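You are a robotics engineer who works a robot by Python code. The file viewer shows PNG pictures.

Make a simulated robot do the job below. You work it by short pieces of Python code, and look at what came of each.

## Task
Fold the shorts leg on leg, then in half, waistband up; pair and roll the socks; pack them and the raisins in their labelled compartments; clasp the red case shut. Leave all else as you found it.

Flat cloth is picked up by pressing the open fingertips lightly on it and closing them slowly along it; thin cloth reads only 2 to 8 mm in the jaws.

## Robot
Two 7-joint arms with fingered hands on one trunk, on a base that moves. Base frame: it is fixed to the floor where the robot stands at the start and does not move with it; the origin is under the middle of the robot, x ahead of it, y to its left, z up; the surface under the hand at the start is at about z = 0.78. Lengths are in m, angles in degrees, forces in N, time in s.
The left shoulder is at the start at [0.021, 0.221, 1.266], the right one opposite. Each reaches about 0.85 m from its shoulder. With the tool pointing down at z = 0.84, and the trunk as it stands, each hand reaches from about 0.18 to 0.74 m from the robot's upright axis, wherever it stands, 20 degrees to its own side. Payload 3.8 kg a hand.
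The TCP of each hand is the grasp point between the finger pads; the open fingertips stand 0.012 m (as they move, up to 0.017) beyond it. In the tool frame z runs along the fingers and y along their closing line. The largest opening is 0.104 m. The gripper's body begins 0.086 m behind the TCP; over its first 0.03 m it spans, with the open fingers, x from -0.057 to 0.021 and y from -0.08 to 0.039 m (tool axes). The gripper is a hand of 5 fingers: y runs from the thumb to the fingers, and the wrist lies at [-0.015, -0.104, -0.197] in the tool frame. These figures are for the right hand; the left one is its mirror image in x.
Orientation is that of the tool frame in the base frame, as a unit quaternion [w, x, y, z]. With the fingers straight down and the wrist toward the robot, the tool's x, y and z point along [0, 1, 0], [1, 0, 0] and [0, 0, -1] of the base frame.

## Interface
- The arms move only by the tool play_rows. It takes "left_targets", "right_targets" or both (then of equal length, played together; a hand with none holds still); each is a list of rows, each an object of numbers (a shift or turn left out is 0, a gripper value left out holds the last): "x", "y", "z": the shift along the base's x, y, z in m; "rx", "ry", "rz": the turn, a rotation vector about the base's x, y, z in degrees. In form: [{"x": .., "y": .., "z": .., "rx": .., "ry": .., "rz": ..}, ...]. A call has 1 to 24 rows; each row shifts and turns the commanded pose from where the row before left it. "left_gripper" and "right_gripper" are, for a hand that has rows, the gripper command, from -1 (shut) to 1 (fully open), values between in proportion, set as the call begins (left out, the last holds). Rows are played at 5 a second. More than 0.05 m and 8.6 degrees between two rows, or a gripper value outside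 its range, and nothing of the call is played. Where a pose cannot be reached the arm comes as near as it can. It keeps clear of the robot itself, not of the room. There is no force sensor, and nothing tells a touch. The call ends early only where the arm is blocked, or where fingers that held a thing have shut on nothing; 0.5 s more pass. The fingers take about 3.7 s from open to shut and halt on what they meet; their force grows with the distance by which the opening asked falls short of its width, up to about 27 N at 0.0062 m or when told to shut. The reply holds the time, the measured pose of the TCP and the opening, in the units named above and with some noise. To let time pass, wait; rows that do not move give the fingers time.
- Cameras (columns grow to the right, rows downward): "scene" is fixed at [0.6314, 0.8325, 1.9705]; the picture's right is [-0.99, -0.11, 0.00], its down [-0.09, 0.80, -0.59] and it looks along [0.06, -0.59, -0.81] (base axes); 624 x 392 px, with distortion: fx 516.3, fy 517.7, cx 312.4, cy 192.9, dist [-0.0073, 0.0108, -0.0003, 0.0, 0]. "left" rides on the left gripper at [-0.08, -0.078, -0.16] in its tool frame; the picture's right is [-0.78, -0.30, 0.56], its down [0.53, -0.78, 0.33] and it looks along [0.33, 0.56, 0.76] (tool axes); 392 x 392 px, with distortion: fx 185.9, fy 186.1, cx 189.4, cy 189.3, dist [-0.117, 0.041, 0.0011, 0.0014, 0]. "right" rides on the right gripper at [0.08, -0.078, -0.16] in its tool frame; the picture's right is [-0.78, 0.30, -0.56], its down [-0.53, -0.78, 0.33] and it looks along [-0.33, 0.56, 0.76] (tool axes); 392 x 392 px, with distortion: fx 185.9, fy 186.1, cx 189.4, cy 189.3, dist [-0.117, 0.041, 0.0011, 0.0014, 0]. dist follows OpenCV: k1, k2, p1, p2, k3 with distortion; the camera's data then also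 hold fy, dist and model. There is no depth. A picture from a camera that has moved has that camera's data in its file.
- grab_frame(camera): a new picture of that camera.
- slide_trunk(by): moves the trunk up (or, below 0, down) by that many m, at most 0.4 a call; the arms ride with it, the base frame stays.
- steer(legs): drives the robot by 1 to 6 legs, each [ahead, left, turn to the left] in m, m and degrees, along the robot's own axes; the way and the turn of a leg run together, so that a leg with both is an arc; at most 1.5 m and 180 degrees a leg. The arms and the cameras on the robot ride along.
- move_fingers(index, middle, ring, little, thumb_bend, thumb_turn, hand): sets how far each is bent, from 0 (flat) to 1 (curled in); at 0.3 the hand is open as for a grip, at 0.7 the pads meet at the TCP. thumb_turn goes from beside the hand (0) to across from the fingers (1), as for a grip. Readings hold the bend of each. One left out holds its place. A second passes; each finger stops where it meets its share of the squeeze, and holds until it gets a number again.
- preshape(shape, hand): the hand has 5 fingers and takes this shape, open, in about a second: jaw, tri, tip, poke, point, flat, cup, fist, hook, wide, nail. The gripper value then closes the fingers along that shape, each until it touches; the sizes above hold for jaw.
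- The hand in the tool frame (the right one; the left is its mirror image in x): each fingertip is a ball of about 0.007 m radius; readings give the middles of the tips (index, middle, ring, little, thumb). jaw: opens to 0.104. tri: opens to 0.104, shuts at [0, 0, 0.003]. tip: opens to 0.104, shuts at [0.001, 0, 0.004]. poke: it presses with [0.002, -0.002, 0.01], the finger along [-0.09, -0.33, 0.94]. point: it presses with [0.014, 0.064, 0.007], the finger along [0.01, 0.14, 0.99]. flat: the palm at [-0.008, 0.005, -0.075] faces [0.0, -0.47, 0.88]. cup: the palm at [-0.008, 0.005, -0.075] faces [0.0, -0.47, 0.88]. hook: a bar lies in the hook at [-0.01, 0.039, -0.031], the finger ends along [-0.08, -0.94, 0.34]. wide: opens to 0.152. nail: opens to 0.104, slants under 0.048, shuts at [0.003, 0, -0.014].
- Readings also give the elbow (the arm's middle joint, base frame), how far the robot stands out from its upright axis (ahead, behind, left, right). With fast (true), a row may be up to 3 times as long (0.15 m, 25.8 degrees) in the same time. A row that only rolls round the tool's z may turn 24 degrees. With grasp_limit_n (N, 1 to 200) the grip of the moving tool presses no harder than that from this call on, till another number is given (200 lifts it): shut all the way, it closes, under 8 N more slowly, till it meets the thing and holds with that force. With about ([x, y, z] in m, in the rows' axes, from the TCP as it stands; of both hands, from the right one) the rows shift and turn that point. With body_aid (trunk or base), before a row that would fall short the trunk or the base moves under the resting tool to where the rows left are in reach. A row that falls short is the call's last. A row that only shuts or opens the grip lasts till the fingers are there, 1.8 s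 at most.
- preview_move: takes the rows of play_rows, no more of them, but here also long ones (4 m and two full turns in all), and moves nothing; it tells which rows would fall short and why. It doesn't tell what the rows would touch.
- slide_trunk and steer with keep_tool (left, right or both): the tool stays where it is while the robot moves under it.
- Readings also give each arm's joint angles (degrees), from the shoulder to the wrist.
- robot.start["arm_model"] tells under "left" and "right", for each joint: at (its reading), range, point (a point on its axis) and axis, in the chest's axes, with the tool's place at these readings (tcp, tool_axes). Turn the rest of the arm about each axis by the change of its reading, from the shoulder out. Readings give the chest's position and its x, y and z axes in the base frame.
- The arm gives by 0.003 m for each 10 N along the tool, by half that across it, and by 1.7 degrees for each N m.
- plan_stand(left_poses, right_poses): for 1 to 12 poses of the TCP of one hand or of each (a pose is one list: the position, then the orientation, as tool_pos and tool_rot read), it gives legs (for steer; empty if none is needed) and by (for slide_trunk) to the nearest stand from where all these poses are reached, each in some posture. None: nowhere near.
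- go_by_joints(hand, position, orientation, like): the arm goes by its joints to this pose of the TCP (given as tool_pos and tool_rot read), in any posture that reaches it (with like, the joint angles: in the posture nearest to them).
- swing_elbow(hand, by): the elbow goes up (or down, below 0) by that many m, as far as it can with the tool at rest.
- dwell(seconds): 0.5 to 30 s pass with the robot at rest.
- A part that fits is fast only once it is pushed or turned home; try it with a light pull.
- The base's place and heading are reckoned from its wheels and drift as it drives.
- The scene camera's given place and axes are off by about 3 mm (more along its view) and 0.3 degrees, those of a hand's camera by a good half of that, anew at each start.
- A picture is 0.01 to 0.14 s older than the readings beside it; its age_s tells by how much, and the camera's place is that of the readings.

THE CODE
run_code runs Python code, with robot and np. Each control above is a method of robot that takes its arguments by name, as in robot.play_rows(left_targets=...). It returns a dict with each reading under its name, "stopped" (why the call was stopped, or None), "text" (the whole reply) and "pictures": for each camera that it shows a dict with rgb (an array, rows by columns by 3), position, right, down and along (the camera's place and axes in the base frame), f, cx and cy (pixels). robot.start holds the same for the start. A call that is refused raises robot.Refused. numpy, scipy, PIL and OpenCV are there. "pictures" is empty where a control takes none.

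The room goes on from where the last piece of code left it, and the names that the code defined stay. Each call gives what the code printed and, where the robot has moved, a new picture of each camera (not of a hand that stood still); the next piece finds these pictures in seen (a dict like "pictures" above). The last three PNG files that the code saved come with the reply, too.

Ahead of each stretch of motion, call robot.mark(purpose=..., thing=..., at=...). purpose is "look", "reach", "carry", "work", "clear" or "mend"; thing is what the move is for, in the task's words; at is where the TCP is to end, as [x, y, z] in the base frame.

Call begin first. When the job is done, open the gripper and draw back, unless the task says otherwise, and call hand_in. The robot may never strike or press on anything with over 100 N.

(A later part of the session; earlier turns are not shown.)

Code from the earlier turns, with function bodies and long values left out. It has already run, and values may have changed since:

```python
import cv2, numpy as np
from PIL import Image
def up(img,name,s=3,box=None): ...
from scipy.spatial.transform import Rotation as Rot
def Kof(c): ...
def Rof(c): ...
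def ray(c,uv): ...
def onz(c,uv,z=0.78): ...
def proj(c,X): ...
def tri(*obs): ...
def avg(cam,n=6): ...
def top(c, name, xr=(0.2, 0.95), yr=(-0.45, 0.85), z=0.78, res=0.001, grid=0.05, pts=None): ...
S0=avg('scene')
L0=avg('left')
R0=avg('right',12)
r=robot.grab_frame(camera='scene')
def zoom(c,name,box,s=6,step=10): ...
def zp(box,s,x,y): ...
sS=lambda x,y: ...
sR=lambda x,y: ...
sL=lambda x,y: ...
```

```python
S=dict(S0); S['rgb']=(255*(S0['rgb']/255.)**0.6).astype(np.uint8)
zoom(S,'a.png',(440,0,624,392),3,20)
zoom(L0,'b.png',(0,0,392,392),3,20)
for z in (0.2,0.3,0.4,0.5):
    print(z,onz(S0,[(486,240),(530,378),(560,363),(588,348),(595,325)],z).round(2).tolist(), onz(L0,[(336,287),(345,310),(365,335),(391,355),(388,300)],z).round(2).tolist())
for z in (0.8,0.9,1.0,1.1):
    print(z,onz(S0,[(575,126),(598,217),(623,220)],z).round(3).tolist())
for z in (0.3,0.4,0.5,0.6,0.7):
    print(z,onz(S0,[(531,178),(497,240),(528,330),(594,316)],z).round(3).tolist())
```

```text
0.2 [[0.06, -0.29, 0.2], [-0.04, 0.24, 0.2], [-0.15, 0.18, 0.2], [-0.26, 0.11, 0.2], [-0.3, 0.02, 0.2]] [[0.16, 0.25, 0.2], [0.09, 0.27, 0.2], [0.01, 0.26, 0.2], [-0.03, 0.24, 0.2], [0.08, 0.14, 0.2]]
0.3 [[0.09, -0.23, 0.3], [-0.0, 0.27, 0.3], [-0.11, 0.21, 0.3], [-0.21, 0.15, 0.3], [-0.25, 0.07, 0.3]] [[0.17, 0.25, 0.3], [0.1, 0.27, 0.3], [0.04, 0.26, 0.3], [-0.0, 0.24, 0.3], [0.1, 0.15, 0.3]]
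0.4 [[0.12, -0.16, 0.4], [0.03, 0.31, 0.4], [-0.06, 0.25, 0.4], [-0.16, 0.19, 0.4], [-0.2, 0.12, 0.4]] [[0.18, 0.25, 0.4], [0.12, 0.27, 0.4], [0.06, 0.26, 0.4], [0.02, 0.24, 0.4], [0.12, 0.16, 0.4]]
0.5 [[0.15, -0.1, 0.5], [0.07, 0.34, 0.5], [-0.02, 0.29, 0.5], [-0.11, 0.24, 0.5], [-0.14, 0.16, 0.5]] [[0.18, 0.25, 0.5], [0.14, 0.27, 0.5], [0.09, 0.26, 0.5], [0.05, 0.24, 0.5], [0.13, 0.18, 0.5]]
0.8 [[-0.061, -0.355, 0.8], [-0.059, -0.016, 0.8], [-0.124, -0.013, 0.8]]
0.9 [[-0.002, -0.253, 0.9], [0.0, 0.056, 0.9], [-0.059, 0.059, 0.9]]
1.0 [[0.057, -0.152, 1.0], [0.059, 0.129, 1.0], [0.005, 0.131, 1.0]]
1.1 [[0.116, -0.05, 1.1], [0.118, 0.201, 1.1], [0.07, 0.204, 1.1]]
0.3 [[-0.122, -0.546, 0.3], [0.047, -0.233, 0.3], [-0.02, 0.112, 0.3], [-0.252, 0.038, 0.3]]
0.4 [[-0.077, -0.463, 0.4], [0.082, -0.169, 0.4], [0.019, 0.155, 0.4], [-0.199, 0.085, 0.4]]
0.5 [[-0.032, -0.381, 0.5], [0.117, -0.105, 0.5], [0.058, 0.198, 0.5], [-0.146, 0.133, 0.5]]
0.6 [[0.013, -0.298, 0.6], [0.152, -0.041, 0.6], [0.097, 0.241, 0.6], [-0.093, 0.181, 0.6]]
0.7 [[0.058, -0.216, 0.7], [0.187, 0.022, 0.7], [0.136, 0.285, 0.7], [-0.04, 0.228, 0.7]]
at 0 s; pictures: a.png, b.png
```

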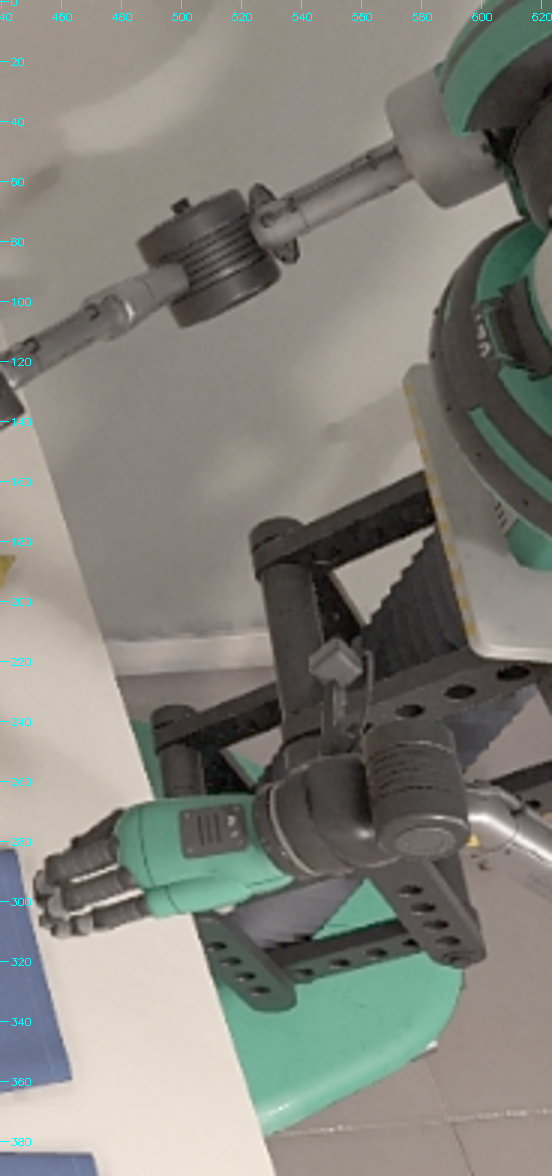

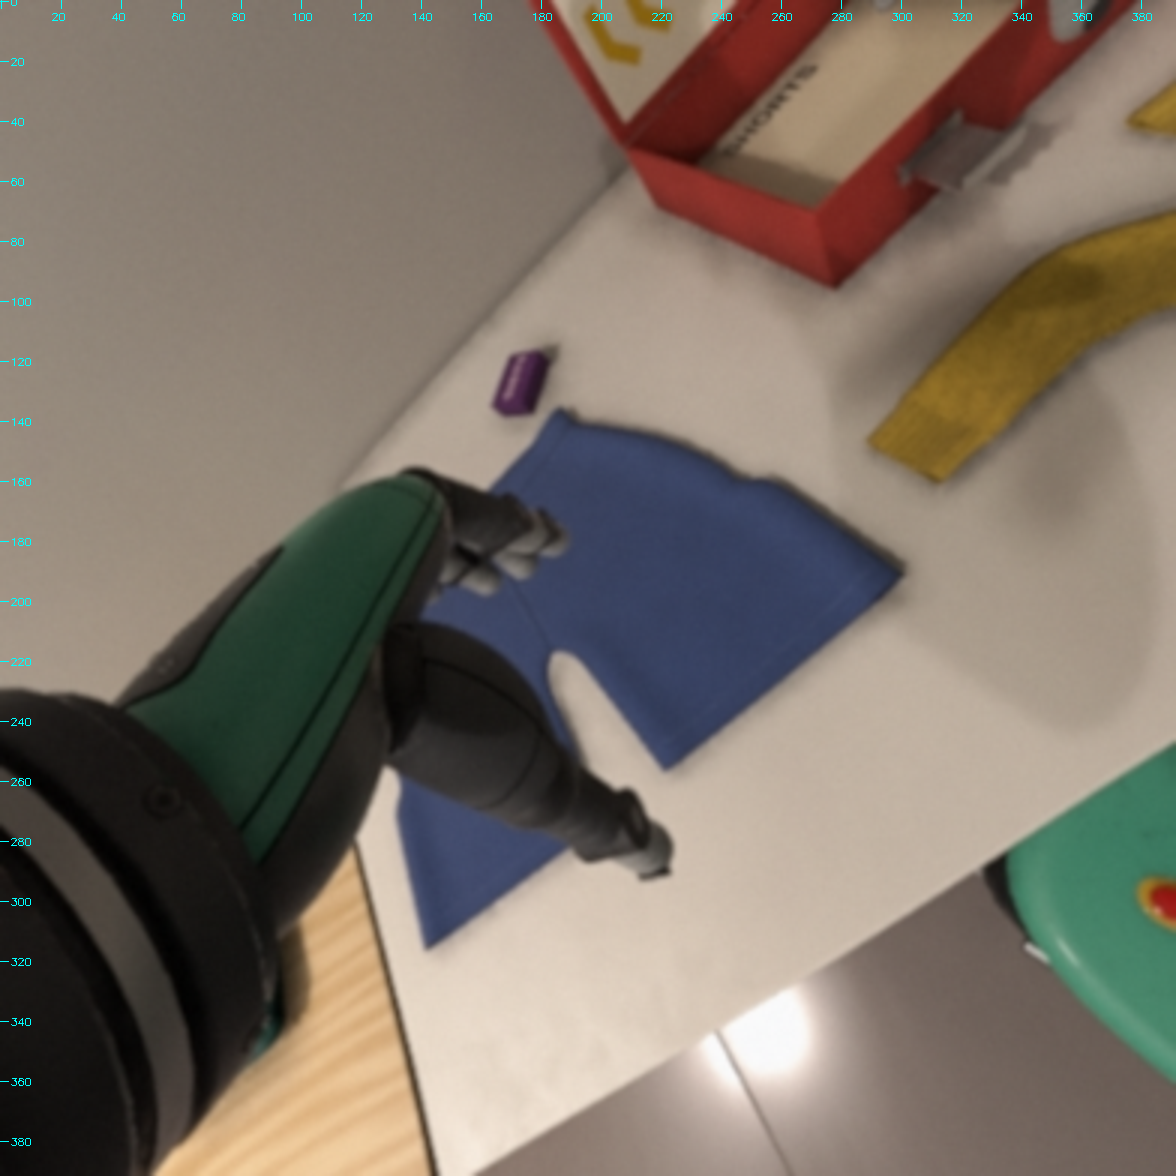

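```python
from scipy.optimize import least_squares
TH=np.radians(11.0); U=np.array([np.cos(TH),np.sin(TH),0]); V=np.array([-np.sin(TH),np.cos(TH),0]); Z=np.array([0,0,1.])
def T(u,v,z): return u*U+v*V+z*Z
def uv(p): p=np.array(p,float); return np.stack([p@U,p@V,p@Z],-1).round(4)
R_DOWN=Rot.from_matrix(np.array([[0,1,0],[1,0,0],[0,0,-1.]]).T)
def ori(yaw,pitch=0,roll=0):
    # yaw from table's u axis (thumb->fingers direction); pitch>0: fingers point outward (towards +y tool); roll about tool y
    return Rot.from_euler('z',np.degrees(TH)+yaw,degrees=True)*Rot.from_euler('y',-pitch,degrees=True)*Rot.from_euler('x',roll,degrees=True)*R_DOWN
def q2R(q): return Rot.from_quat([q[1],q[2],q[3],q[0]])
def R2q(R): q=R.as_quat(); return [float(q[3]),float(q[0]),float(q[1]),float(q[2])]
AM=robot.start['arm_model']
def fk(h,q):
    m=AM[h]; R=np.eye(3); t=np.zeros(3); pts=[]
    for i in range(7):
        p=np.array(m['point'][i]); a=np.array(m['axis'][i]); a=a/np.linalg.norm(a)
        pts.append(R@p+t)
        Ri=cv2.Rodrigues(a*np.radians(q[i]-m['at'][i]))[0]
        t=R@(p-Ri@p)+t; R=R@Ri
    return R@np.array(m['tcp'])+t, R@np.array(m['tool_axes']).T, np.array(pts)
def chest(stand,dz=0):
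    x,y,hd=stand; Rz=Rot.from_euler('z',hd,degrees=True).as_matrix()
    return np.array([x,y,0])+Rz@np.array([-0.016,0,1.2674+dz]), Rz@np.array(robot.start['chest axes']).T
def ik(h,pos,R,ch,q0=None,tries=1):
    c,Rc=ch; pt=Rc.T@(np.array(pos)-c); Rt=Rc.T@R.as_matrix(); m=AM[h]; rg=np.array(m['range'])
    best=None; rs=np.random.RandomState(0)
    for k in range(tries):
        qq=np.array(m['at'] if q0 is None else q0,float)
        if k: qq=qq+rs.randn(7)*40
        qq=np.clip(qq,rg[:,0]+2,rg[:,1]-2)
        def f(q):
            p,Rm,_=fk(h,q); return np.r_[(p-pt)*1000,Rot.from_matrix(Rt.T@Rm).as_rotvec()*200,(q-qq)*0.003]
        s=least_squares(f,qq,bounds=(rg[:,0]+1,rg[:,1]-1),max_nfev=60)
        e=np.linalg.norm(s.fun[:6])
        if best is None or e<best[0]-0.2: best=(e,s.x)
        if e<0.5: break
    pts=fk(h,best[1])[2]@Rc.T+c
    return round(best[0],1),best[1].round(0),pts
print(fk('left',robot.start['left_joint angles'])[0])
def standT(u,v,hd): p=T(u,v,0); return (p[0],p[1],hd+11)
for st,dz in [((0.05,0.25,0),-0.1),((0.05,0.25,15),-0.1),((0.05,0.28,20),-0.12),((0.05,0.3,15),-0.12)]:
    ch=chest(standT(*st),dz); print(st,dz)
    for h,pl in (('right',[(0.71,0.49,0.79,50),(0.71,0.37,0.9,55),(0.71,0.245,0.8,60)]),('left',[(0.42,0.575,0.79,-55),(0.42,0.37,0.97,-55),(0.42,0.16,0.8,-55)])):
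        q=None
        for u,v,z,yw in pl:
            e,q,pts=ik(h,T(u,v,z),ori(yw),ch,q,4); print('  ',h,e,q,uv(pts[3]).round(2),uv(pts[5]).round(2))
```

```text
[ 0.34940408  0.34195444 -0.26967613]
(0.05, 0.25, 0) -0.1
   right 71.8 [ 72. -22. -90.  17.  82. -27. -11.] [0.32 0.17 1.08] [0.57 0.35 0.98]
   right 13.7 [ 82. -18. -61.  11.  77. -52. -35.] [0.34 0.14 1.13] [0.64 0.27 1.09]
   right 6.3 [ 73.  -6. -57.  11.  83. -52. -58.] [0.35 0.08 1.09] [0.66 0.15 1.  ]
   left 0.0 [-11.  36.  17. 111.  69. -81. -54.] [0.05 0.65 0.93] [0.37 0.67 0.99]
   left 0.0 [  22.   29.  -11.  134.   58. -102.   -8.] [0.19 0.61 0.93] [0.37 0.46 1.17]
   left 0.0 [ 18.   9. -46. 110.  21. -77.  -3.] [0.17 0.49 0.89] [0.37 0.25 1.  ]
(0.05, 0.25, 15) -0.1
   right 28.5 [ 71. -14. -54.  11.  55. -36. -17.] [0.36 0.2  1.08] [0.62 0.38 0.99]
   right 0.0 [ 67.  11. -46.  51.  55. -64. -16.] [0.4  0.08 1.06] [0.66 0.28 1.1 ]
   right 0.0 [ 53.  24. -41.  56.  65. -60. -35.] [0.38 0.   1.01] [0.67 0.15 1.  ]
   left 0.0 [ 16.  41. -16. 100.  73. -76. -52.] [0.04 0.67 0.95] [0.37 0.67 0.99]
   left 0.0 [ 40.  26. -33. 121.  62. -94.  -9.] [0.17 0.63 0.97] [0.37 0.46 1.17]
   left 0.0 [ 45.   9. -74.  99.  38. -64.  10.] [0.21 0.54 0.96] [0.37 0.25 1.  ]
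(0.05, 0.28, 20) -0.12
   right 0.0 [ 67.  -6. -32.  22.  37. -49. -17.] [0.39 0.22 1.04] [0.65 0.4  0.99]
   right 0.0 [ 54.  12. -19.  66.  37. -79. -20.] [0.39 0.12 0.99] [0.66 0.28 1.1 ]
   right 0.0 [ 40.  23. -10.  68.  48. -74. -40.] [0.36 0.04 0.95] [0.67 0.15 1.  ]
   left 0.0 [ 22.  32. -20. 100.  66. -82. -49.] [0.05 0.67 0.92] [0.37 0.67 0.99]
   left 0.0 [ 47.  16. -40. 117.  60. -96.  -7.] [0.18 0.63 0.96] [0.37 0.46 1.17]
   left 0.0 [ 44.  -2. -73.  93.  37. -68.   6.] [0.2  0.53 0.93] [0.37 0.25 1.  ]
(0.05, 0.3, 15) -0.12
   right 4.2 [ 72. -12. -32.  11.  41. -44. -24.] [0.37 0.24 1.07] [0.65 0.4  0.99]
   right 0.0 [ 57.   8. -20.  61.  38. -78. -24.] [0.38 0.13 1.  ] [0.66 0.28 1.1 ]
   right 0.0 [ 45.  19. -13.  62.  48. -74. -44.] [0.35 0.06 0.96] [0.67 0.15 1.  ]
   left 0.0 [ 17.  40. -20. 107.  68. -77. -43.] [0.05 0.71 0.93] [0.37 0.67 0.99]
   left 0.0 [ 45.  18. -38. 120.  58. -96.  -2.] [0.2  0.65 0.95] [0.37 0.46 1.17]
   left 0.0 [ 43.  -2. -72.  93.  33. -69.   9.] [0.21 0.54 0.93] [0.37 0.25 1.  ]
at 0 s; pictures: none, as the robot has not moved
```

```python
for st,dz in [((0.04,0.25,-11),-0.1),((0.04,0.28,-11),-0.08),((0.04,0.28,-11),0),((0.04,0.3,-8),-0.1)]:
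    ch=chest(standT(*st),dz); print(st,dz)
    for h,pl in (('left',[(0.705,0.49,0.79,-70,0,10),(0.705,0.37,0.9,-70,0,10),(0.705,0.245,0.8,-70,0,10)]),('right',[(0.42,0.585,0.79,80,0,0),(0.42,0.37,0.97,80,0,0),(0.42,0.16,0.8,80,0,0)])):
        q=None
        for u,v,z,yw,pi,ro in pl:
            e,q,pts=ik(h,T(u,v,z),ori(yw,pi,ro),ch,q,4); print('  ',h,e,q,uv(pts[3]).round(2),uv(pts[5]).round(2))
print(ori(-90,0,10).as_matrix().T@np.c_[U,V,Z], ori(0,10,0).as_matrix().T@np.c_[U,V,Z])
```

```text
(0.04, 0.25, -11) -0.1
   left 0.0 [ 44.  28.  -6.  50.  58. -75. -79.] [0.32 0.56 0.99] [0.65 0.58 0.99]
   left 0.0 [ 49.  22. -13.  67.  51. -83. -57.] [0.34 0.52 1.  ] [0.65 0.46 1.1 ]
   left 0.0 [ 51.  10. -26.  51.  48. -63. -54.] [0.34 0.46 1.  ] [0.65 0.34 1.  ]
   right 47.3 [ 58. -22. -90.  59.  62. -40. -10.] [0.26 0.12 1.02] [0.39 0.42 0.98]
   right 0.0 [ 74.   7. -73.  96.  78. -69.  -7.] [ 0.3  -0.03  1.08] [0.42 0.26 1.17]
   right 0.0 [ 56.  41. -75. 104.  83. -56. -38.] [ 0.18 -0.18  1.03] [0.42 0.05 1.  ]
(0.04, 0.28, -11) -0.08
   left 0.0 [ 43.  24.  -5.  50.  54. -72. -79.] [0.32 0.57 1.  ] [0.65 0.58 0.99]
   left 0.0 [ 49.  19. -15.  66.  49. -79. -56.] [0.34 0.54 1.02] [0.65 0.46 1.1 ]
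   left 0.0 [ 54.   7. -31.  43.  50. -58. -54.] [0.35 0.47 1.03] [0.65 0.34 1.  ]
   right 28.9 [ 57. -22. -90.  56.  64. -42. -15.] [0.26 0.15 1.04] [0.4  0.44 0.98]
   right 0.0 [ 72.  12. -73. 100.  78. -68. -10.] [ 0.29 -0.03  1.09] [0.42 0.26 1.17]
   right 0.0 [ 53.  44. -74. 102.  86. -55. -45.] [ 0.17 -0.15  1.05] [0.42 0.05 1.  ]
(0.04, 0.28, -11) 0
   left 0.0 [ 51.  20.  -7.  23.  58. -60. -95.] [0.35 0.54 1.11] [0.65 0.58 0.99]
   left 0.0 [ 45.  17. -15.  58.  49. -70. -62.] [0.33 0.53 1.08] [0.65 0.46 1.1 ]
   left 4.0 [ 62.  -1. -39.  11.  70. -41. -75.] [0.36 0.42 1.14] [0.65 0.34 1.  ]
   right 43.6 [ 47. -22. -90.  48.  60. -34. -22.] [0.23 0.16 1.08] [0.38 0.43 0.99]
   right 0.0 [ 62.  12. -75.  97.  70. -64. -14.] [ 0.26 -0.02  1.13] [0.42 0.26 1.17]
   right 0.0 [ 44.  38. -72.  91.  83. -51. -54.] [ 0.16 -0.13  1.09] [0.42 0.05 1.  ]
(0.04, 0.3, -8) -0.1
   left 0.0 [ 47.  20.  -9.  49.  53. -73. -76.] [0.32 0.58 0.99] [0.65 0.58 0.99]
   left 0.0 [ 54.  13. -17.  61.  47. -80. -55.] [0.34 0.54 1.01] [0.65 0.46 1.1 ]
   left 0.0 [ 59.  -0. -29.  35.  47. -58. -55.] [0.35 0.46 1.03] [0.65 0.34 1.  ]
   right 3.1 [ 63. -22. -90.  54.  70. -46. -14.] [0.28 0.18 1.04] [0.41 0.48 0.99]
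   right 0.0 [ 75.  20. -73. 105.  82. -68.  -8.] [ 0.29 -0.03  1.09] [0.42 0.26 1.17]
   right 0.0 [ 55.  52. -75. 106.  90. -54. -45.] [ 0.17 -0.16  1.05] [0.42 0.05 1.  ]
[[ 9.84807753e-01  8.42915512e-17  1.73648178e-01]
 [ 1.04359556e-16 -1.00000000e+00  3.46944695e-18]
 [ 1.73648178e-01  9.67237512e-18 -9.84807753e-01]] [[ 8.33579518e-17  1.00000000e+00  0.00000000e+00]
 [ 9.84807753e-01 -1.06937790e-16  1.73648178e-01]
 [ 1.73648178e-01 -1.08893325e-17 -9.84807753e-01]]
at 0 s; pictures: none, as the robot has not moved
```

```python
for st,dz in [((0.04,0.29,0),-0.1),((0.04,0.30,-3),-0.1),((0.05,0.31,-2),-0.1),((0.05,0.28,2),-0.1)]:
    ch=chest(standT(*st),dz); print(st,dz,np.round(standT(*st),3))
    for h,pl in (('left',[(0.70,0.49,0.79,-75,0,12),(0.70,0.37,0.9,-75,0,15),(0.70,0.245,0.8,-75,0,20)]),('right',[(0.425,0.585,0.79,85,0,0),(0.425,0.37,0.97,85,0,0),(0.425,0.15,0.8,85,0,0)])):
        q=None
        for u,v,z,yw,pi,ro in pl:
            e,q,pts=ik(h,T(u,v,z),ori(yw,pi,ro),ch,q,4); print('  ',h,e,q,uv(pts[3]).round(2),uv(pts[5]).round(2))
r=robot.plan_stand(left_poses=[list(T(0.70,0.49,0.79))+R2q(ori(-75,0,12)),list(T(0.70,0.245,0.8))+R2q(ori(-75,0,20))],right_poses=[list(T(0.425,0.585,0.79))+R2q(ori(85)),list(T(0.425,0.15,0.8))+R2q(ori(85))])
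print(r['text'])
```

```text
(0.04, 0.29, 0) -0.1 [-0.016  0.292 11.   ]
   left 0.0 [ 60.  12. -17.  29.  57. -69. -89.] [0.32 0.56 1.04] [0.65 0.58 0.99]
   left 0.0 [ 59.   7. -24.  54.  50. -75. -65.] [0.32 0.53 1.03] [0.64 0.46 1.09]
   left 0.0 [ 61.  -6. -41.  33.  52. -50. -64.] [0.32 0.46 1.04] [0.62 0.33 0.99]
   right 0.0 [ 51. -19. -67.  54.  52. -58. -25.] [0.27 0.19 1.  ] [0.43 0.48 0.99]
   right 0.0 [ 55.  17. -51. 107.  69. -86. -14.] [0.3  0.   1.01] [0.43 0.26 1.17]
   right 0.0 [ 23.  49. -35. 110.  79. -71. -50.] [ 0.16 -0.14  0.98] [0.43 0.04 1.  ]
(0.04, 0.3, -3) -0.1 [-0.018  0.302  8.   ]
   left 0.0 [ 54.  16. -18.  40.  59. -70. -84.] [0.32 0.58 1.02] [0.65 0.58 0.99]
   left 0.0 [ 57.  12. -26.  59.  52. -75. -61.] [0.33 0.55 1.02] [0.64 0.46 1.09]
   left 0.0 [ 57.  -3. -35.  40.  46. -52. -61.] [0.32 0.47 1.02] [0.62 0.33 0.99]
   right 0.0 [ 53. -20. -72.  54.  57. -56. -25.] [0.27 0.19 1.01] [0.43 0.48 0.99]
   right 0.0 [ 60.  18. -56. 106.  73. -82. -15.] [ 0.3  -0.    1.03] [0.43 0.26 1.17]
   right 0.0 [ 32.  51. -45. 107.  84. -67. -52.] [ 0.16 -0.14  1.  ] [0.43 0.04 1.  ]
(0.05, 0.31, -2) -0.1 [-0.01   0.314  9.   ]
   left 0.0 [ 52.  16. -19.  44.  57. -71. -81.] [0.32 0.59 1.  ] [0.65 0.58 0.99]
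   left 0.0 [ 56.  10. -26.  61.  51. -75. -59.] [0.33 0.56 1.02] [0.64 0.46 1.09]
   left 0.0 [ 57.  -4. -39.  41.  46. -52. -58.] [0.33 0.48 1.02] [0.62 0.33 0.99]
   right 0.0 [ 51. -15. -72.  61.  55. -58. -22.] [0.28 0.19 0.99] [0.43 0.48 0.99]
   right 0.0 [ 56.  20. -53. 110.  72. -84. -14.] [0.3  0.   1.01] [0.43 0.26 1.17]
   right 0.0 [ 26.  53. -40. 110.  84. -68. -52.] [ 0.16 -0.14  1.  ] [0.43 0.04 1.  ]
(0.05, 0.28, 2) -0.1 [-4.00e-03  2.84e-01  1.30e+01]
   left 0.0 [ 60.  12. -22.  30.  61. -69. -89.] [0.32 0.56 1.04] [0.65 0.58 0.99]
   left 0.0 [ 59.   8. -28.  55.  54. -75. -64.] [0.32 0.54 1.03] [0.64 0.46 1.09]
   left 0.0 [ 58.  -7. -37.  37.  48. -52. -64.] [0.32 0.46 1.02] [0.62 0.33 0.99]
   right 0.0 [ 51. -18. -68.  56.  51. -57. -21.] [0.29 0.18 1.  ] [0.43 0.48 0.99]
   right 0.0 [ 55.  19. -52. 110.  68. -85. -10.] [ 0.32 -0.    1.01] [0.43 0.26 1.17]
   right 0.0 [ 19.  52. -34. 114.  78. -68. -47.] [ 0.17 -0.16  0.99] [0.43 0.04 1.  ]
legs: [[-0.075, 0.375, 0.0]]
by: -0.3
at 0 s; pictures: scene
```

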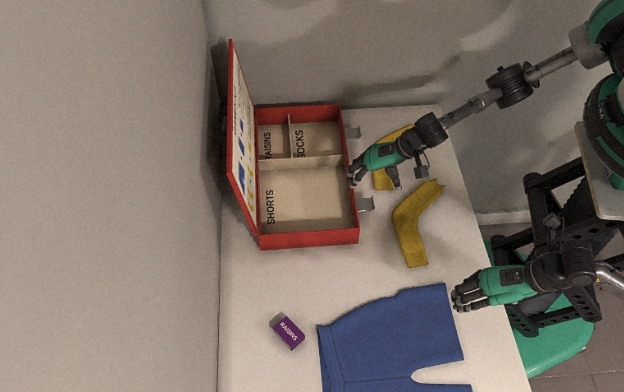

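```python
from scipy.spatial.transform import Slerp
from scipy.interpolate import PchipInterpolator
last=robot.start
CMD={}
def sync(r=None,hands=('left','right')):
    r=r or last
    for h in hands: CMD[h]=(np.array(r[h+'_tool_pos'],float),q2R(r[h+'_tool_rot']))
sync()
def show(r,hands=('left','right')):
    print('t',r.get('time_s'),'stopped',r['stopped'],'base',r.get('robot x, y, heading'),'chest',r.get('chest position'))
    for h in hands:
        p=np.array(r[h+'_tool_pos']); e=(q2R(r[h+'_tool_rot'])*CMD[h][1].inv()).as_rotvec()
        print(' ',h,'uvz',uv(p),'err mm',(uv(p-CMD[h][0])*1000).round(1),'deg',np.degrees(e).round(1),'w',r[h+'_width'],'bend',r[h+'_bend'],'q',np.round(r[h+'_joint angles']).astype(int).tolist())
def curve(h,wps,n=400,ts=None):
    P=np.array([CMD[h][0]]+[np.array(w[0],float) for w in wps]); Rs=[CMD[h][1]]
    for w in wps: Rs.append(w[1] if len(w)>1 and w[1] is not None else Rs[-1])
    if ts is None:
        d=[max(np.linalg.norm(P[i+1]-P[i])/0.045,np.degrees((Rs[i+1]*Rs[i].inv()).magnitude())/8,1e-3) for i in range(len(wps))]
        t=np.r_[0,np.cumsum(d)]; t/=t[-1]
    else: t=np.r_[0,ts]/ts[-1]
    f=PchipInterpolator(t,P); sl=Slerp(t,Rot.concatenate(Rs))
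    return lambda s:(f(s),sl(np.clip(s,0,1)))
def mkrows(paths,step=0.04,deg=7.5,n=None,ts=None,ease=True):
    cv={h:curve(h,w,ts=ts) for h,w in paths.items()}
    N=n or 1
    while True:
        s=np.linspace(0,1,N+1)
        if ease and N>3: s=0.6*s+0.4*(3*s*s-2*s**3)
        ok=True; out={}
        for h in cv:
            p,R=cv[h](s); dp=np.diff(p,axis=0); dr=np.degrees((R[1:]*R[:-1].inv()).as_rotvec())
            if np.linalg.norm(dp,axis=1).max()>step or np.linalg.norm(dr,axis=1).max()>deg: ok=False
            out[h]=([dict(x=float(a[0]),y=float(a[1]),z=float(a[2]),rx=float(b[0]),ry=float(b[1]),rz=float(b[2])) for a,b in zip(dp,dr)],p,R)
        if ok: return out,N
        N+=1
def gval(w): return float(np.clip(2*w/0.104-1,-1,1))
def go(left=None,right=None,lw=None,rw=None,step=0.045,deg=8.2,n=None,ts=None,prev=False,quiet=False,ease=True,**kw):
    global last
    paths={h:w for h,w in (('left',left),('right',right)) if w is not None}
    out,N=mkrows(paths,step,deg,n,ts,ease)
    if prev:
        k=int(np.ceil(N/24)); a={}
        for h in out:
            _,p,R=out[h]; idx=list(range(0,N,k))+[N]; p=p[idx];R=R[idx]
            a[h+'_targets']=[dict(zip(('x','y','z','rx','ry','rz'),map(float,np.r_[x,y]))) for x,y in zip(np.diff(p,axis=0),np.degrees((R[1:]*R[:-1].inv()).as_rotvec()))]
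        print(N,'rows:',robot.preview_move(**a)['text']); return
    k=int(np.ceil(N/24)); m=int(np.ceil(N/k))
    for i in range(0,N,m):
        a={h+'_targets':out[h][0][i:i+m] for h in out}
        if i==0:
            if lw is not None: a['left_gripper']=gval(lw)
            if rw is not None: a['right_gripper']=gval(rw)
        last=robot.play_rows(**a,**kw)
        j=min(i+m,N)
        for h in out: CMD[h]=(out[h][1][j],out[h][2][j])
        if last['stopped']:
            print('STOPPED',last['text']); show(last); sync(hands=list(out)); return False
    if not quiet: print(N,'rows'); show(last,list(out))
    return True
def rel2now(u,v,z,R):  # pose that becomes (u,v,z,R) after the planned drive and trunk move
    return (np.array([u-0.055,v-0.30,z+0.1]),Rot.from_euler('z',-11,degrees=True)*R)
Lp=rel2now(0.66,0.47,0.89,ori(-75,0,12)); Rp=rel2now(0.42,0.53,0.88,ori(85))
Lw=[(np.array([0.50,0.30,1.0]),ori(-11-40,0,6)),Lp]; Rw=[(np.array([0.42,0.05,0.96]),ori(-11+45)),Rp]
go(Lw,Rw,ts=[0.55,1],prev=True)
```

```text
13 rows: every row is in reach
left fingertips at the last pose, as now bent (base frame): [[0.615, 0.113, 0.986], [0.631, 0.116, 0.989], [0.647, 0.119, 0.996], [0.656, 0.125, 1.018], [0.59, 0.227, 0.988]]
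right fingertips at the last pose, as now bent (base frame): [[0.364, 0.288, 0.977], [0.381, 0.287, 0.976], [0.398, 0.286, 0.98], [0.413, 0.283, 0.999], [0.36, 0.171, 0.978]]
at 0 s; pictures: scene
```

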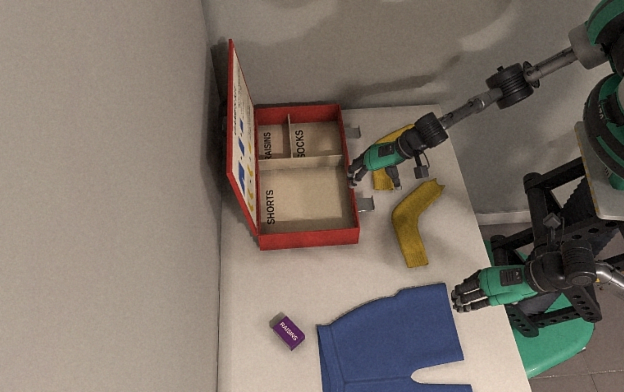

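```python
robot.mark(purpose='reach',thing='shorts',at=[float(x) for x in T(0.70,0.49,0.795)])
go(Lw,Rw,lw=0.04,rw=0.04,ts=[0.55,1])
print(last['left_fingertips'],last['right_fingertips'])
R1=avg('right',4);L1=avg('left',4);S1=avg('scene',4)
def toptab(c,name,ur=(0.2,1.0),vr=(-0.55,0.75),z=0.782,res=0.001,grid=0.05,pts=None):
    c2=dict(c); M=np.array([U,V,Z])
    for k in ['position','right','down','along']: c2[k]=M@np.array(c[k])
    return top(c2,name,ur,vr,z,res,grid,pts)
toptab(R1,'a.png',vr=(0.0,1.1));toptab(S1,'b.png');up(R1['rgb'],'c.png',2.5)
```

```text
13 rows
t 3.2 stopped None base [-0.0025, -0.001, 0.0] chest [-0.0191, 0.0, 1.2677]
  left uvz [0.6261 0.0515 0.9903] err mm [-0.2  0.   0.3] deg [ 0.2  0.1 -0.2] w 0.04 bend [0.55, 0.55, 0.54, 0.54, 0.53, 1.0] q [50, 24, -25, 71, 63, -81, -62]
  right uvz [0.4019 0.1559 0.9805] err mm [-0.3 -0.3  0.5] deg [-0.1 -0.3  0.1] w 0.04 bend [0.55, 0.55, 0.54, 0.54, 0.55, 1.0] q [55, -4, -66, 84, 55, -71, -12]
[[-0.0059, 0.027, 0.0037], [0.0108, 0.0274, 0.0035], [0.0272, 0.0278, -0.0009], [0.0433, 0.0302, -0.0112], [0.0002, -0.028, 0.003]] [[0.0057, 0.0278, 0.004], [-0.011, 0.0274, 0.0034], [-0.0269, 0.0285, -0.0004], [-0.0422, 0.0299, -0.0113], [0.0004, -0.0275, 0.0025]]
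at 3 s; pictures: scene, right, left, a.png, b.png, c.png
```

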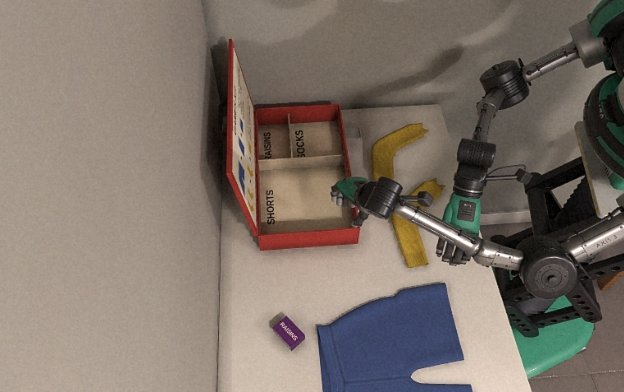

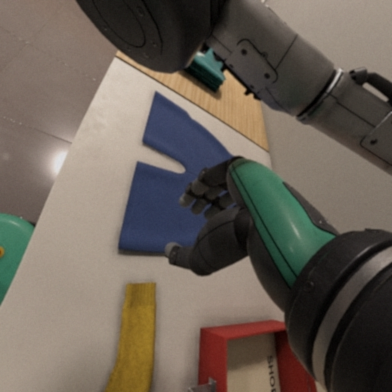

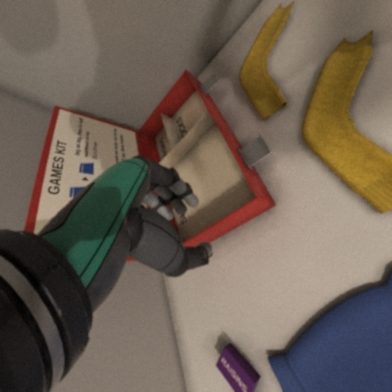

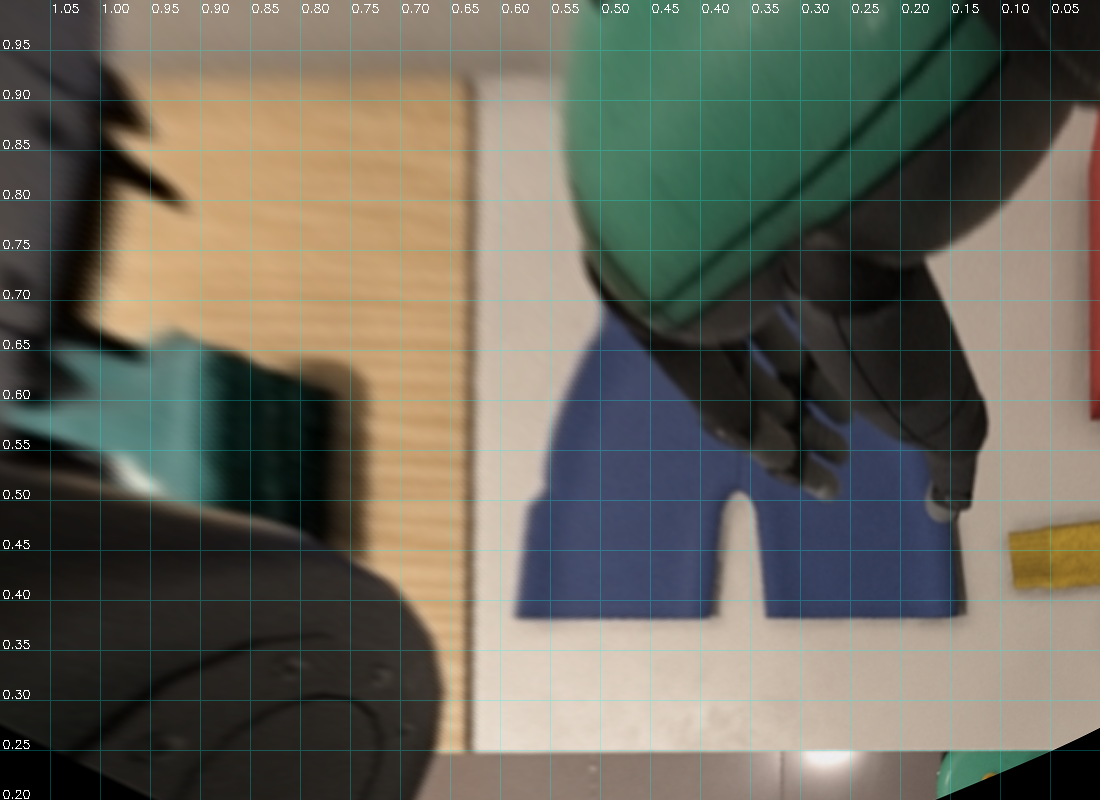

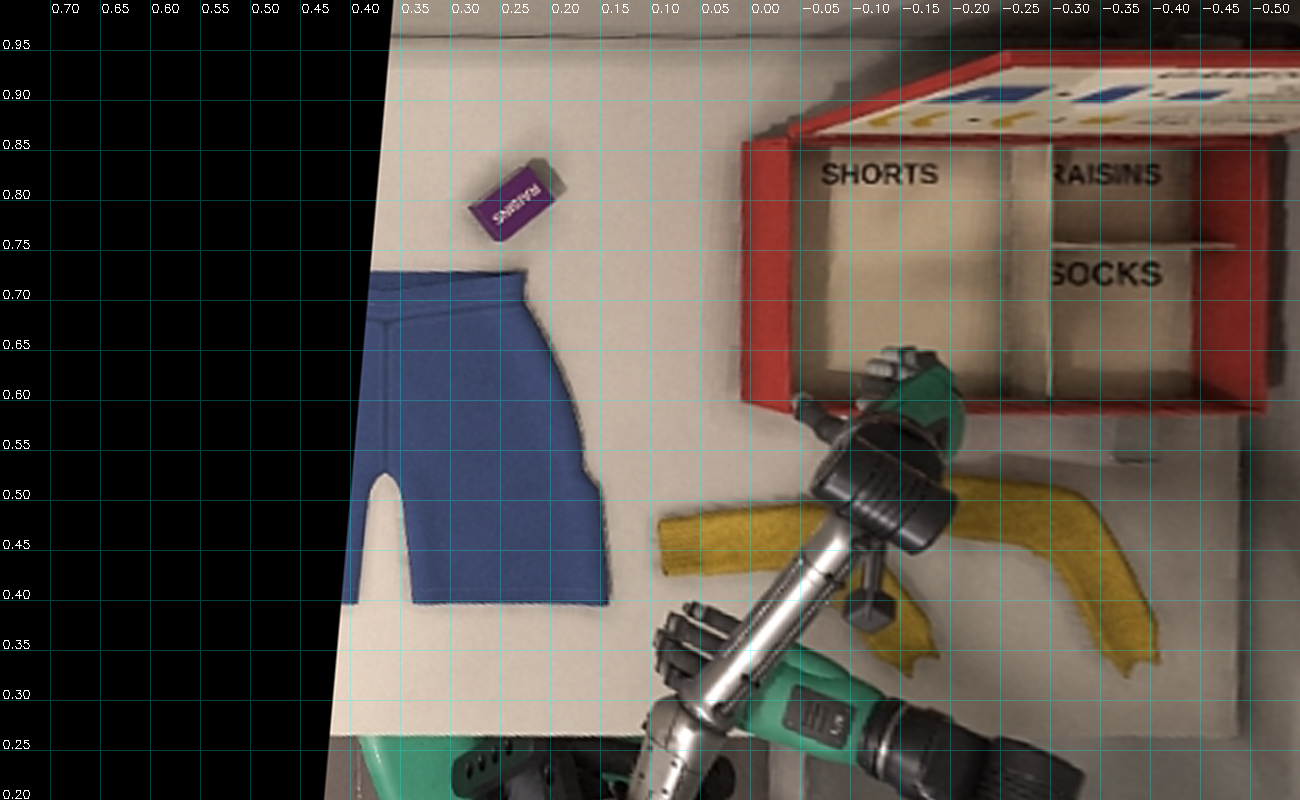

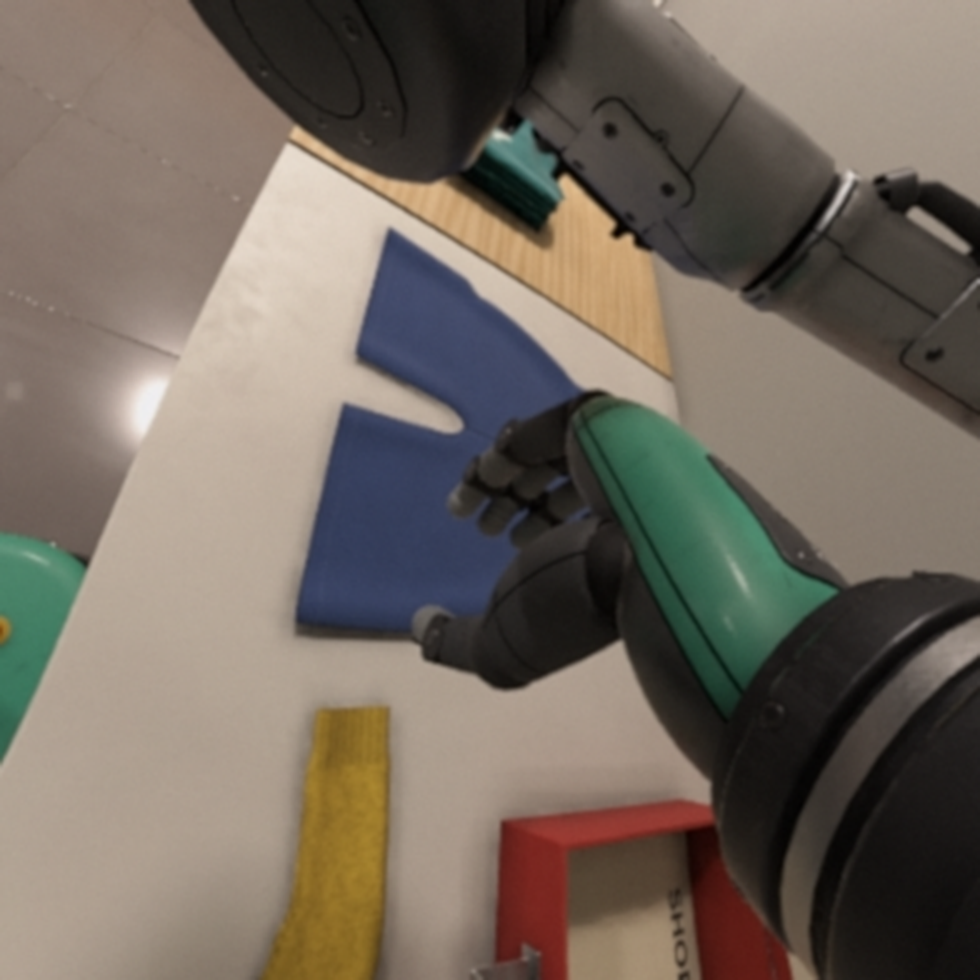

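```python
last=robot.steer(legs=[[0.023,0.304,11]]); print(last['text'])
if not last['stopped']:
    last=robot.slide_trunk(by=-0.1); print(last['text'])
sync(); show(last)
R1=avg('right',4);L1=avg('left',4);S1=avg('scene',4)
toptab(R1,'a.png',ur=(0.25,0.9),vr=(0.05,0.8),res=0.0007);toptab(L1,'b.png',ur=(0.25,0.9),vr=(0.05,0.8),res=0.0007)
```

```text
time_s: 5.7
left_tool_pos: [0.5613, 0.5849, 0.9905]
left_tool_rot: [-0.025, 0.97, 0.217, 0.102]
left_width: 0.04
left_shape: jaw
left_bend: [0.55, 0.55, 0.54, 0.54, 0.53, 1.0]
left_fingertips: [[-0.0059, 0.027, 0.0037], [0.0108, 0.0274, 0.0035], [0.0272, 0.0278, -0.0009], [0.0433, 0.0302, -0.0112], [0.0002, -0.028, 0.003]]
left_joint angles: [50.0, 23.8, -25.3, 71.0, 63.0, -80.6, -62.2]
left_elbow: [0.1739, 0.675, 1.103]
right_tool_pos: [0.3147, 0.5998, 0.9803]
right_tool_rot: [0.003, -0.048, 0.999, 0.001]
right_width: 0.04
right_shape: jaw
right_bend: [0.55, 0.55, 0.54, 0.54, 0.55, 1.0]
right_fingertips: [[0.0057, 0.0278, 0.004], [-0.011, 0.0274, 0.0034], [-0.0269, 0.0285, -0.0004], [-0.0422, 0.0299, -0.0113], [0.0004, -0.0275, 0.0025]]
right_joint angles: [54.6, -3.7, -66.2, 84.6, 55.0, -71.0, -11.8]
right_elbow: [0.2831, 0.1842, 1.099]
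trunk travel left (down, up): [-0.339, 0.118]
robot x, y, heading: [-0.0024, 0.3082, 10.6]
stands out: [0.66, 0.34, 0.4, 0.33]
chest position: [-0.0209, 0.3035, 1.2678]
chest axes: [[0.9825, 0.1821, -0.0382], [-0.1822, 0.9833, 0.0017], [0.0378, 0.0052, 0.9993]]
time_s: 7.5
left_tool_pos: [0.561, 0.5865, 0.8916]
left_tool_rot: [-0.024, 0.97, 0.219, 0.103]
left_width: 0.04
left_shape: jaw
left_bend: [0.55, 0.55, 0.54, 0.54, 0.53, 1.0]
left_fingertips: [[-0.0059, 0.027, 0.0037], [0.0108, 0.0274, 0.0035], [0.0272, 0.0278, -0.0009], [0.0433, 0.0302, -0.0112], [0.0002, -0.028, 0.003]]
left_joint angles: [50.4, 26.2, -23.4, 80.1, 62.8, -82.6, -58.5]
left_elbow: [0.1801, 0.6882, 0.9851]
right_tool_pos: [0.3139, 0.6015, 0.881]
right_tool_rot: [0.003, -0.048, 0.999, 0.001]
right_width: 0.04
right_shape: jaw
right_bend: [0.55, 0.55, 0.54, 0.54, 0.55, 1.0]
right_fingertips: [[0.0057, 0.0278, 0.004], [-0.011, 0.0274, 0.0034], [-0.0269, 0.0285, -0.0004], [-0.0422, 0.0299, -0.0113], [0.0004, -0.0275, 0.0025]]
right_joint angles: [53.0, -5.4, -62.3, 90.2, 48.0, -76.7, -11.1]
right_elbow: [0.2859, 0.1921, 0.97]
trunk travel left (down, up): [-0.239, 0.218]
robot x, y, heading: [-0.0023, 0.3081, 10.6]
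stands out: [0.66, 0.34, 0.41, 0.33]
chest position: [0.0034, 0.3099, 1.1661]
chest axes: [[0.9755, 0.1807, -0.1254], [-0.1821, 0.9833, 0.0], [0.1233, 0.0228, 0.9921]]
t 7.5 stopped None base [-0.0023, 0.3081, 10.6] chest [0.0034, 0.3099, 1.1661]
  left uvz [0.6626 0.4687 0.8916] err mm [0. 0. 0.] deg [0. 0. 0.] w 0.04 bend [0.55, 0.55, 0.54, 0.54, 0.53, 1.0] q [50, 26, -23, 80, 63, -83, -58]
  right uvz [0.4229 0.5306 0.881 ] err mm [0. 0. 0.] deg [0. 0. 0.] w 0.04 bend [0.55, 0.55, 0.54, 0.54, 0.55, 1.0] q [53, -5, -62, 90, 48, -77, -11]
at 7 s; pictures: scene, right, left, a.png, b.png
```

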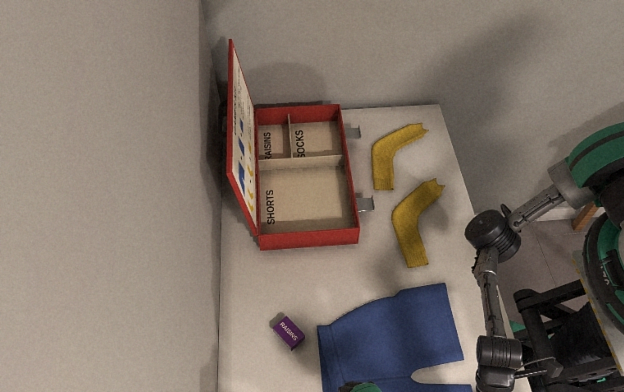

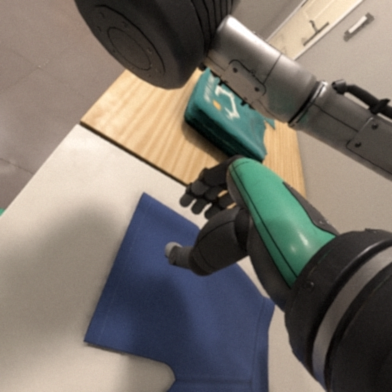

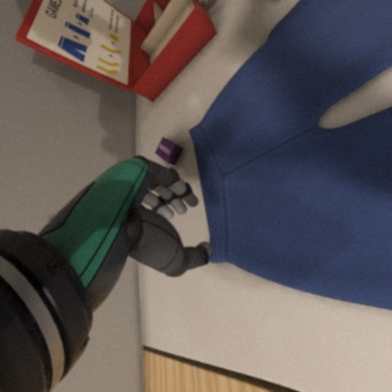

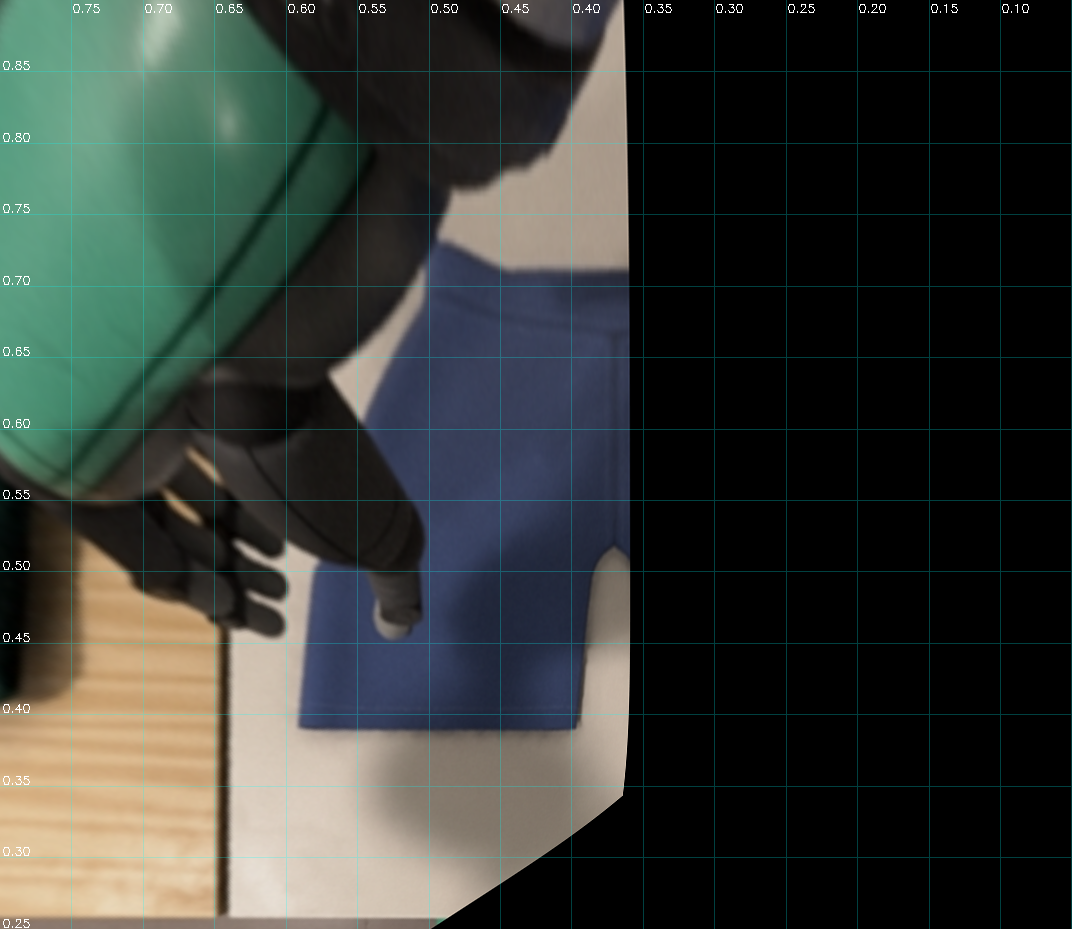

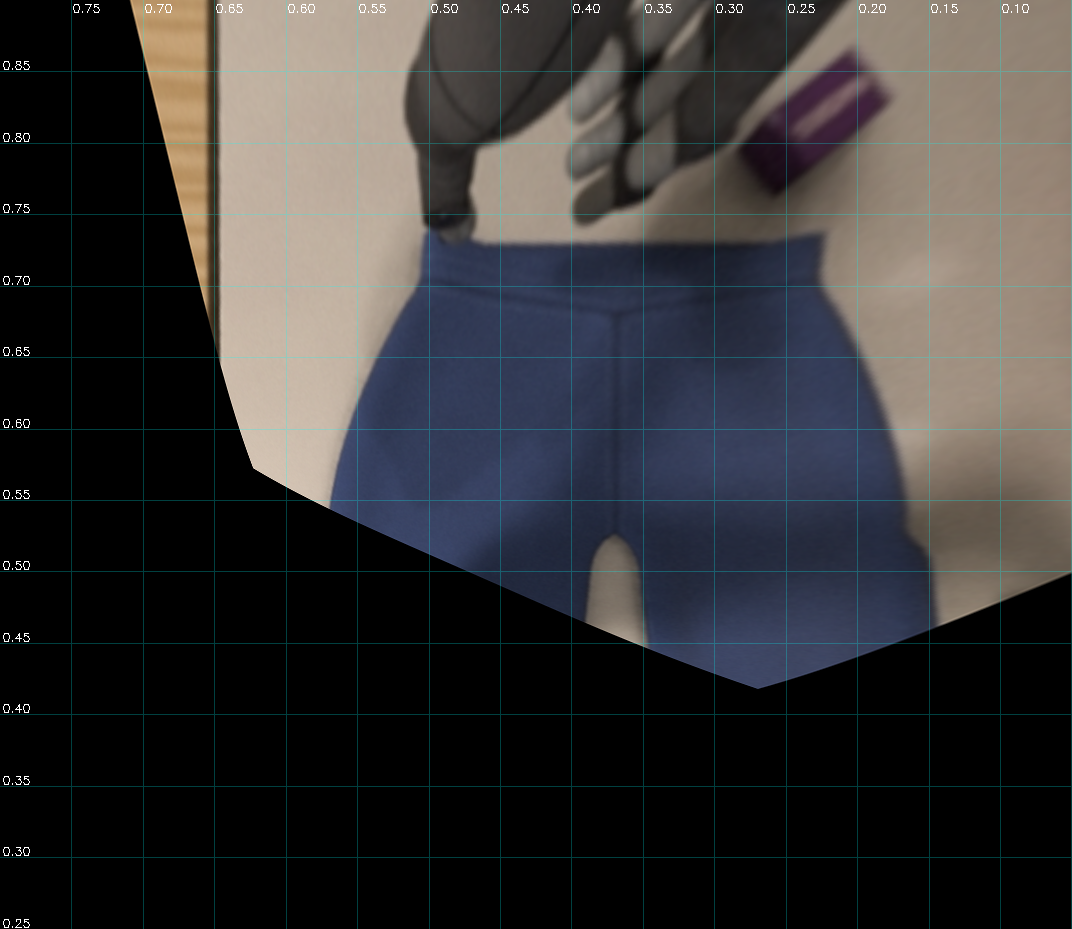

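```python
robot.mark(purpose='reach',thing='shorts',at=[float(x) for x in T(0.707,0.491,0.793)])
OL=ori(-85,0,8); OR=ori(88)
Lw=[(T(0.703,0.491,0.83),OL),(T(0.707,0.491,0.797),OL)]; Rw=[(T(0.413,0.574,0.83),OR),(T(0.413,0.574,0.795),OR)]
go(Lw,Rw,ts=[0.6,1],prev=True)
go(Lw,Rw,ts=[0.55,1],n=7)
print(last['left_fingertips'],last['right_fingertips'])
def hands(s=2.5,n=3,box=(60,100,300,340)):
    global L1,R1
    L1=avg('left',n);R1=avg('right',n)
    f=lambda c:cv2.resize((255*(c['rgb'][box[1]:box[3],box[0]:box[2]]/255.)**0.75).astype(np.uint8),None,fx=s,fy=s,interpolation=cv2.INTER_CUBIC)
    Image.fromarray(np.hstack([f(L1),f(R1)])).save('h.png')
hands(3)
```

```text
4 rows: every row is in reach
left fingertips at the last pose, as now bent (base frame): [[0.602, 0.589, 0.791], [0.619, 0.594, 0.793], [0.634, 0.597, 0.799], [0.648, 0.599, 0.813], [0.593, 0.644, 0.793]]
right fingertips at the last pose, as now bent (base frame): [[0.286, 0.668, 0.79], [0.303, 0.67, 0.79], [0.319, 0.674, 0.794], [0.333, 0.678, 0.806], [0.301, 0.614, 0.791]]
7 rows
t 9.3 stopped None base [-0.0024, 0.3081, 10.6] chest [0.0028, 0.3097, 1.1667]
  left uvz [0.7072 0.4902 0.7977] err mm [ 0.2 -0.8  0.7] deg [-0.3  0.1 -0.1] w 0.04 bend [0.55, 0.55, 0.54, 0.54, 0.53, 1.0] q [65, 16, -26, 34, 67, -78, -91]
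  right uvz [0.4131 0.5739 0.7945] err mm [ 0.1 -0.1 -0.5] deg [-0.1  0.1 -0.1] w 0.04 bend [0.55, 0.55, 0.54, 0.54, 0.55, 1.0] q [65, -8, -85, 73, 63, -53, -10]
[[-0.0057, 0.026, 0.0041], [0.0108, 0.0274, 0.0035], [0.0272, 0.0278, -0.0009], [0.0433, 0.0302, -0.0112], [0.0002, -0.028, 0.003]] [[0.0057, 0.0278, 0.004], [-0.011, 0.0274, 0.0034], [-0.0269, 0.0285, -0.0004], [-0.0422, 0.0299, -0.0113], [0.0004, -0.0275, 0.0025]]
at 9 s; pictures: scene, right, left, h.png
```

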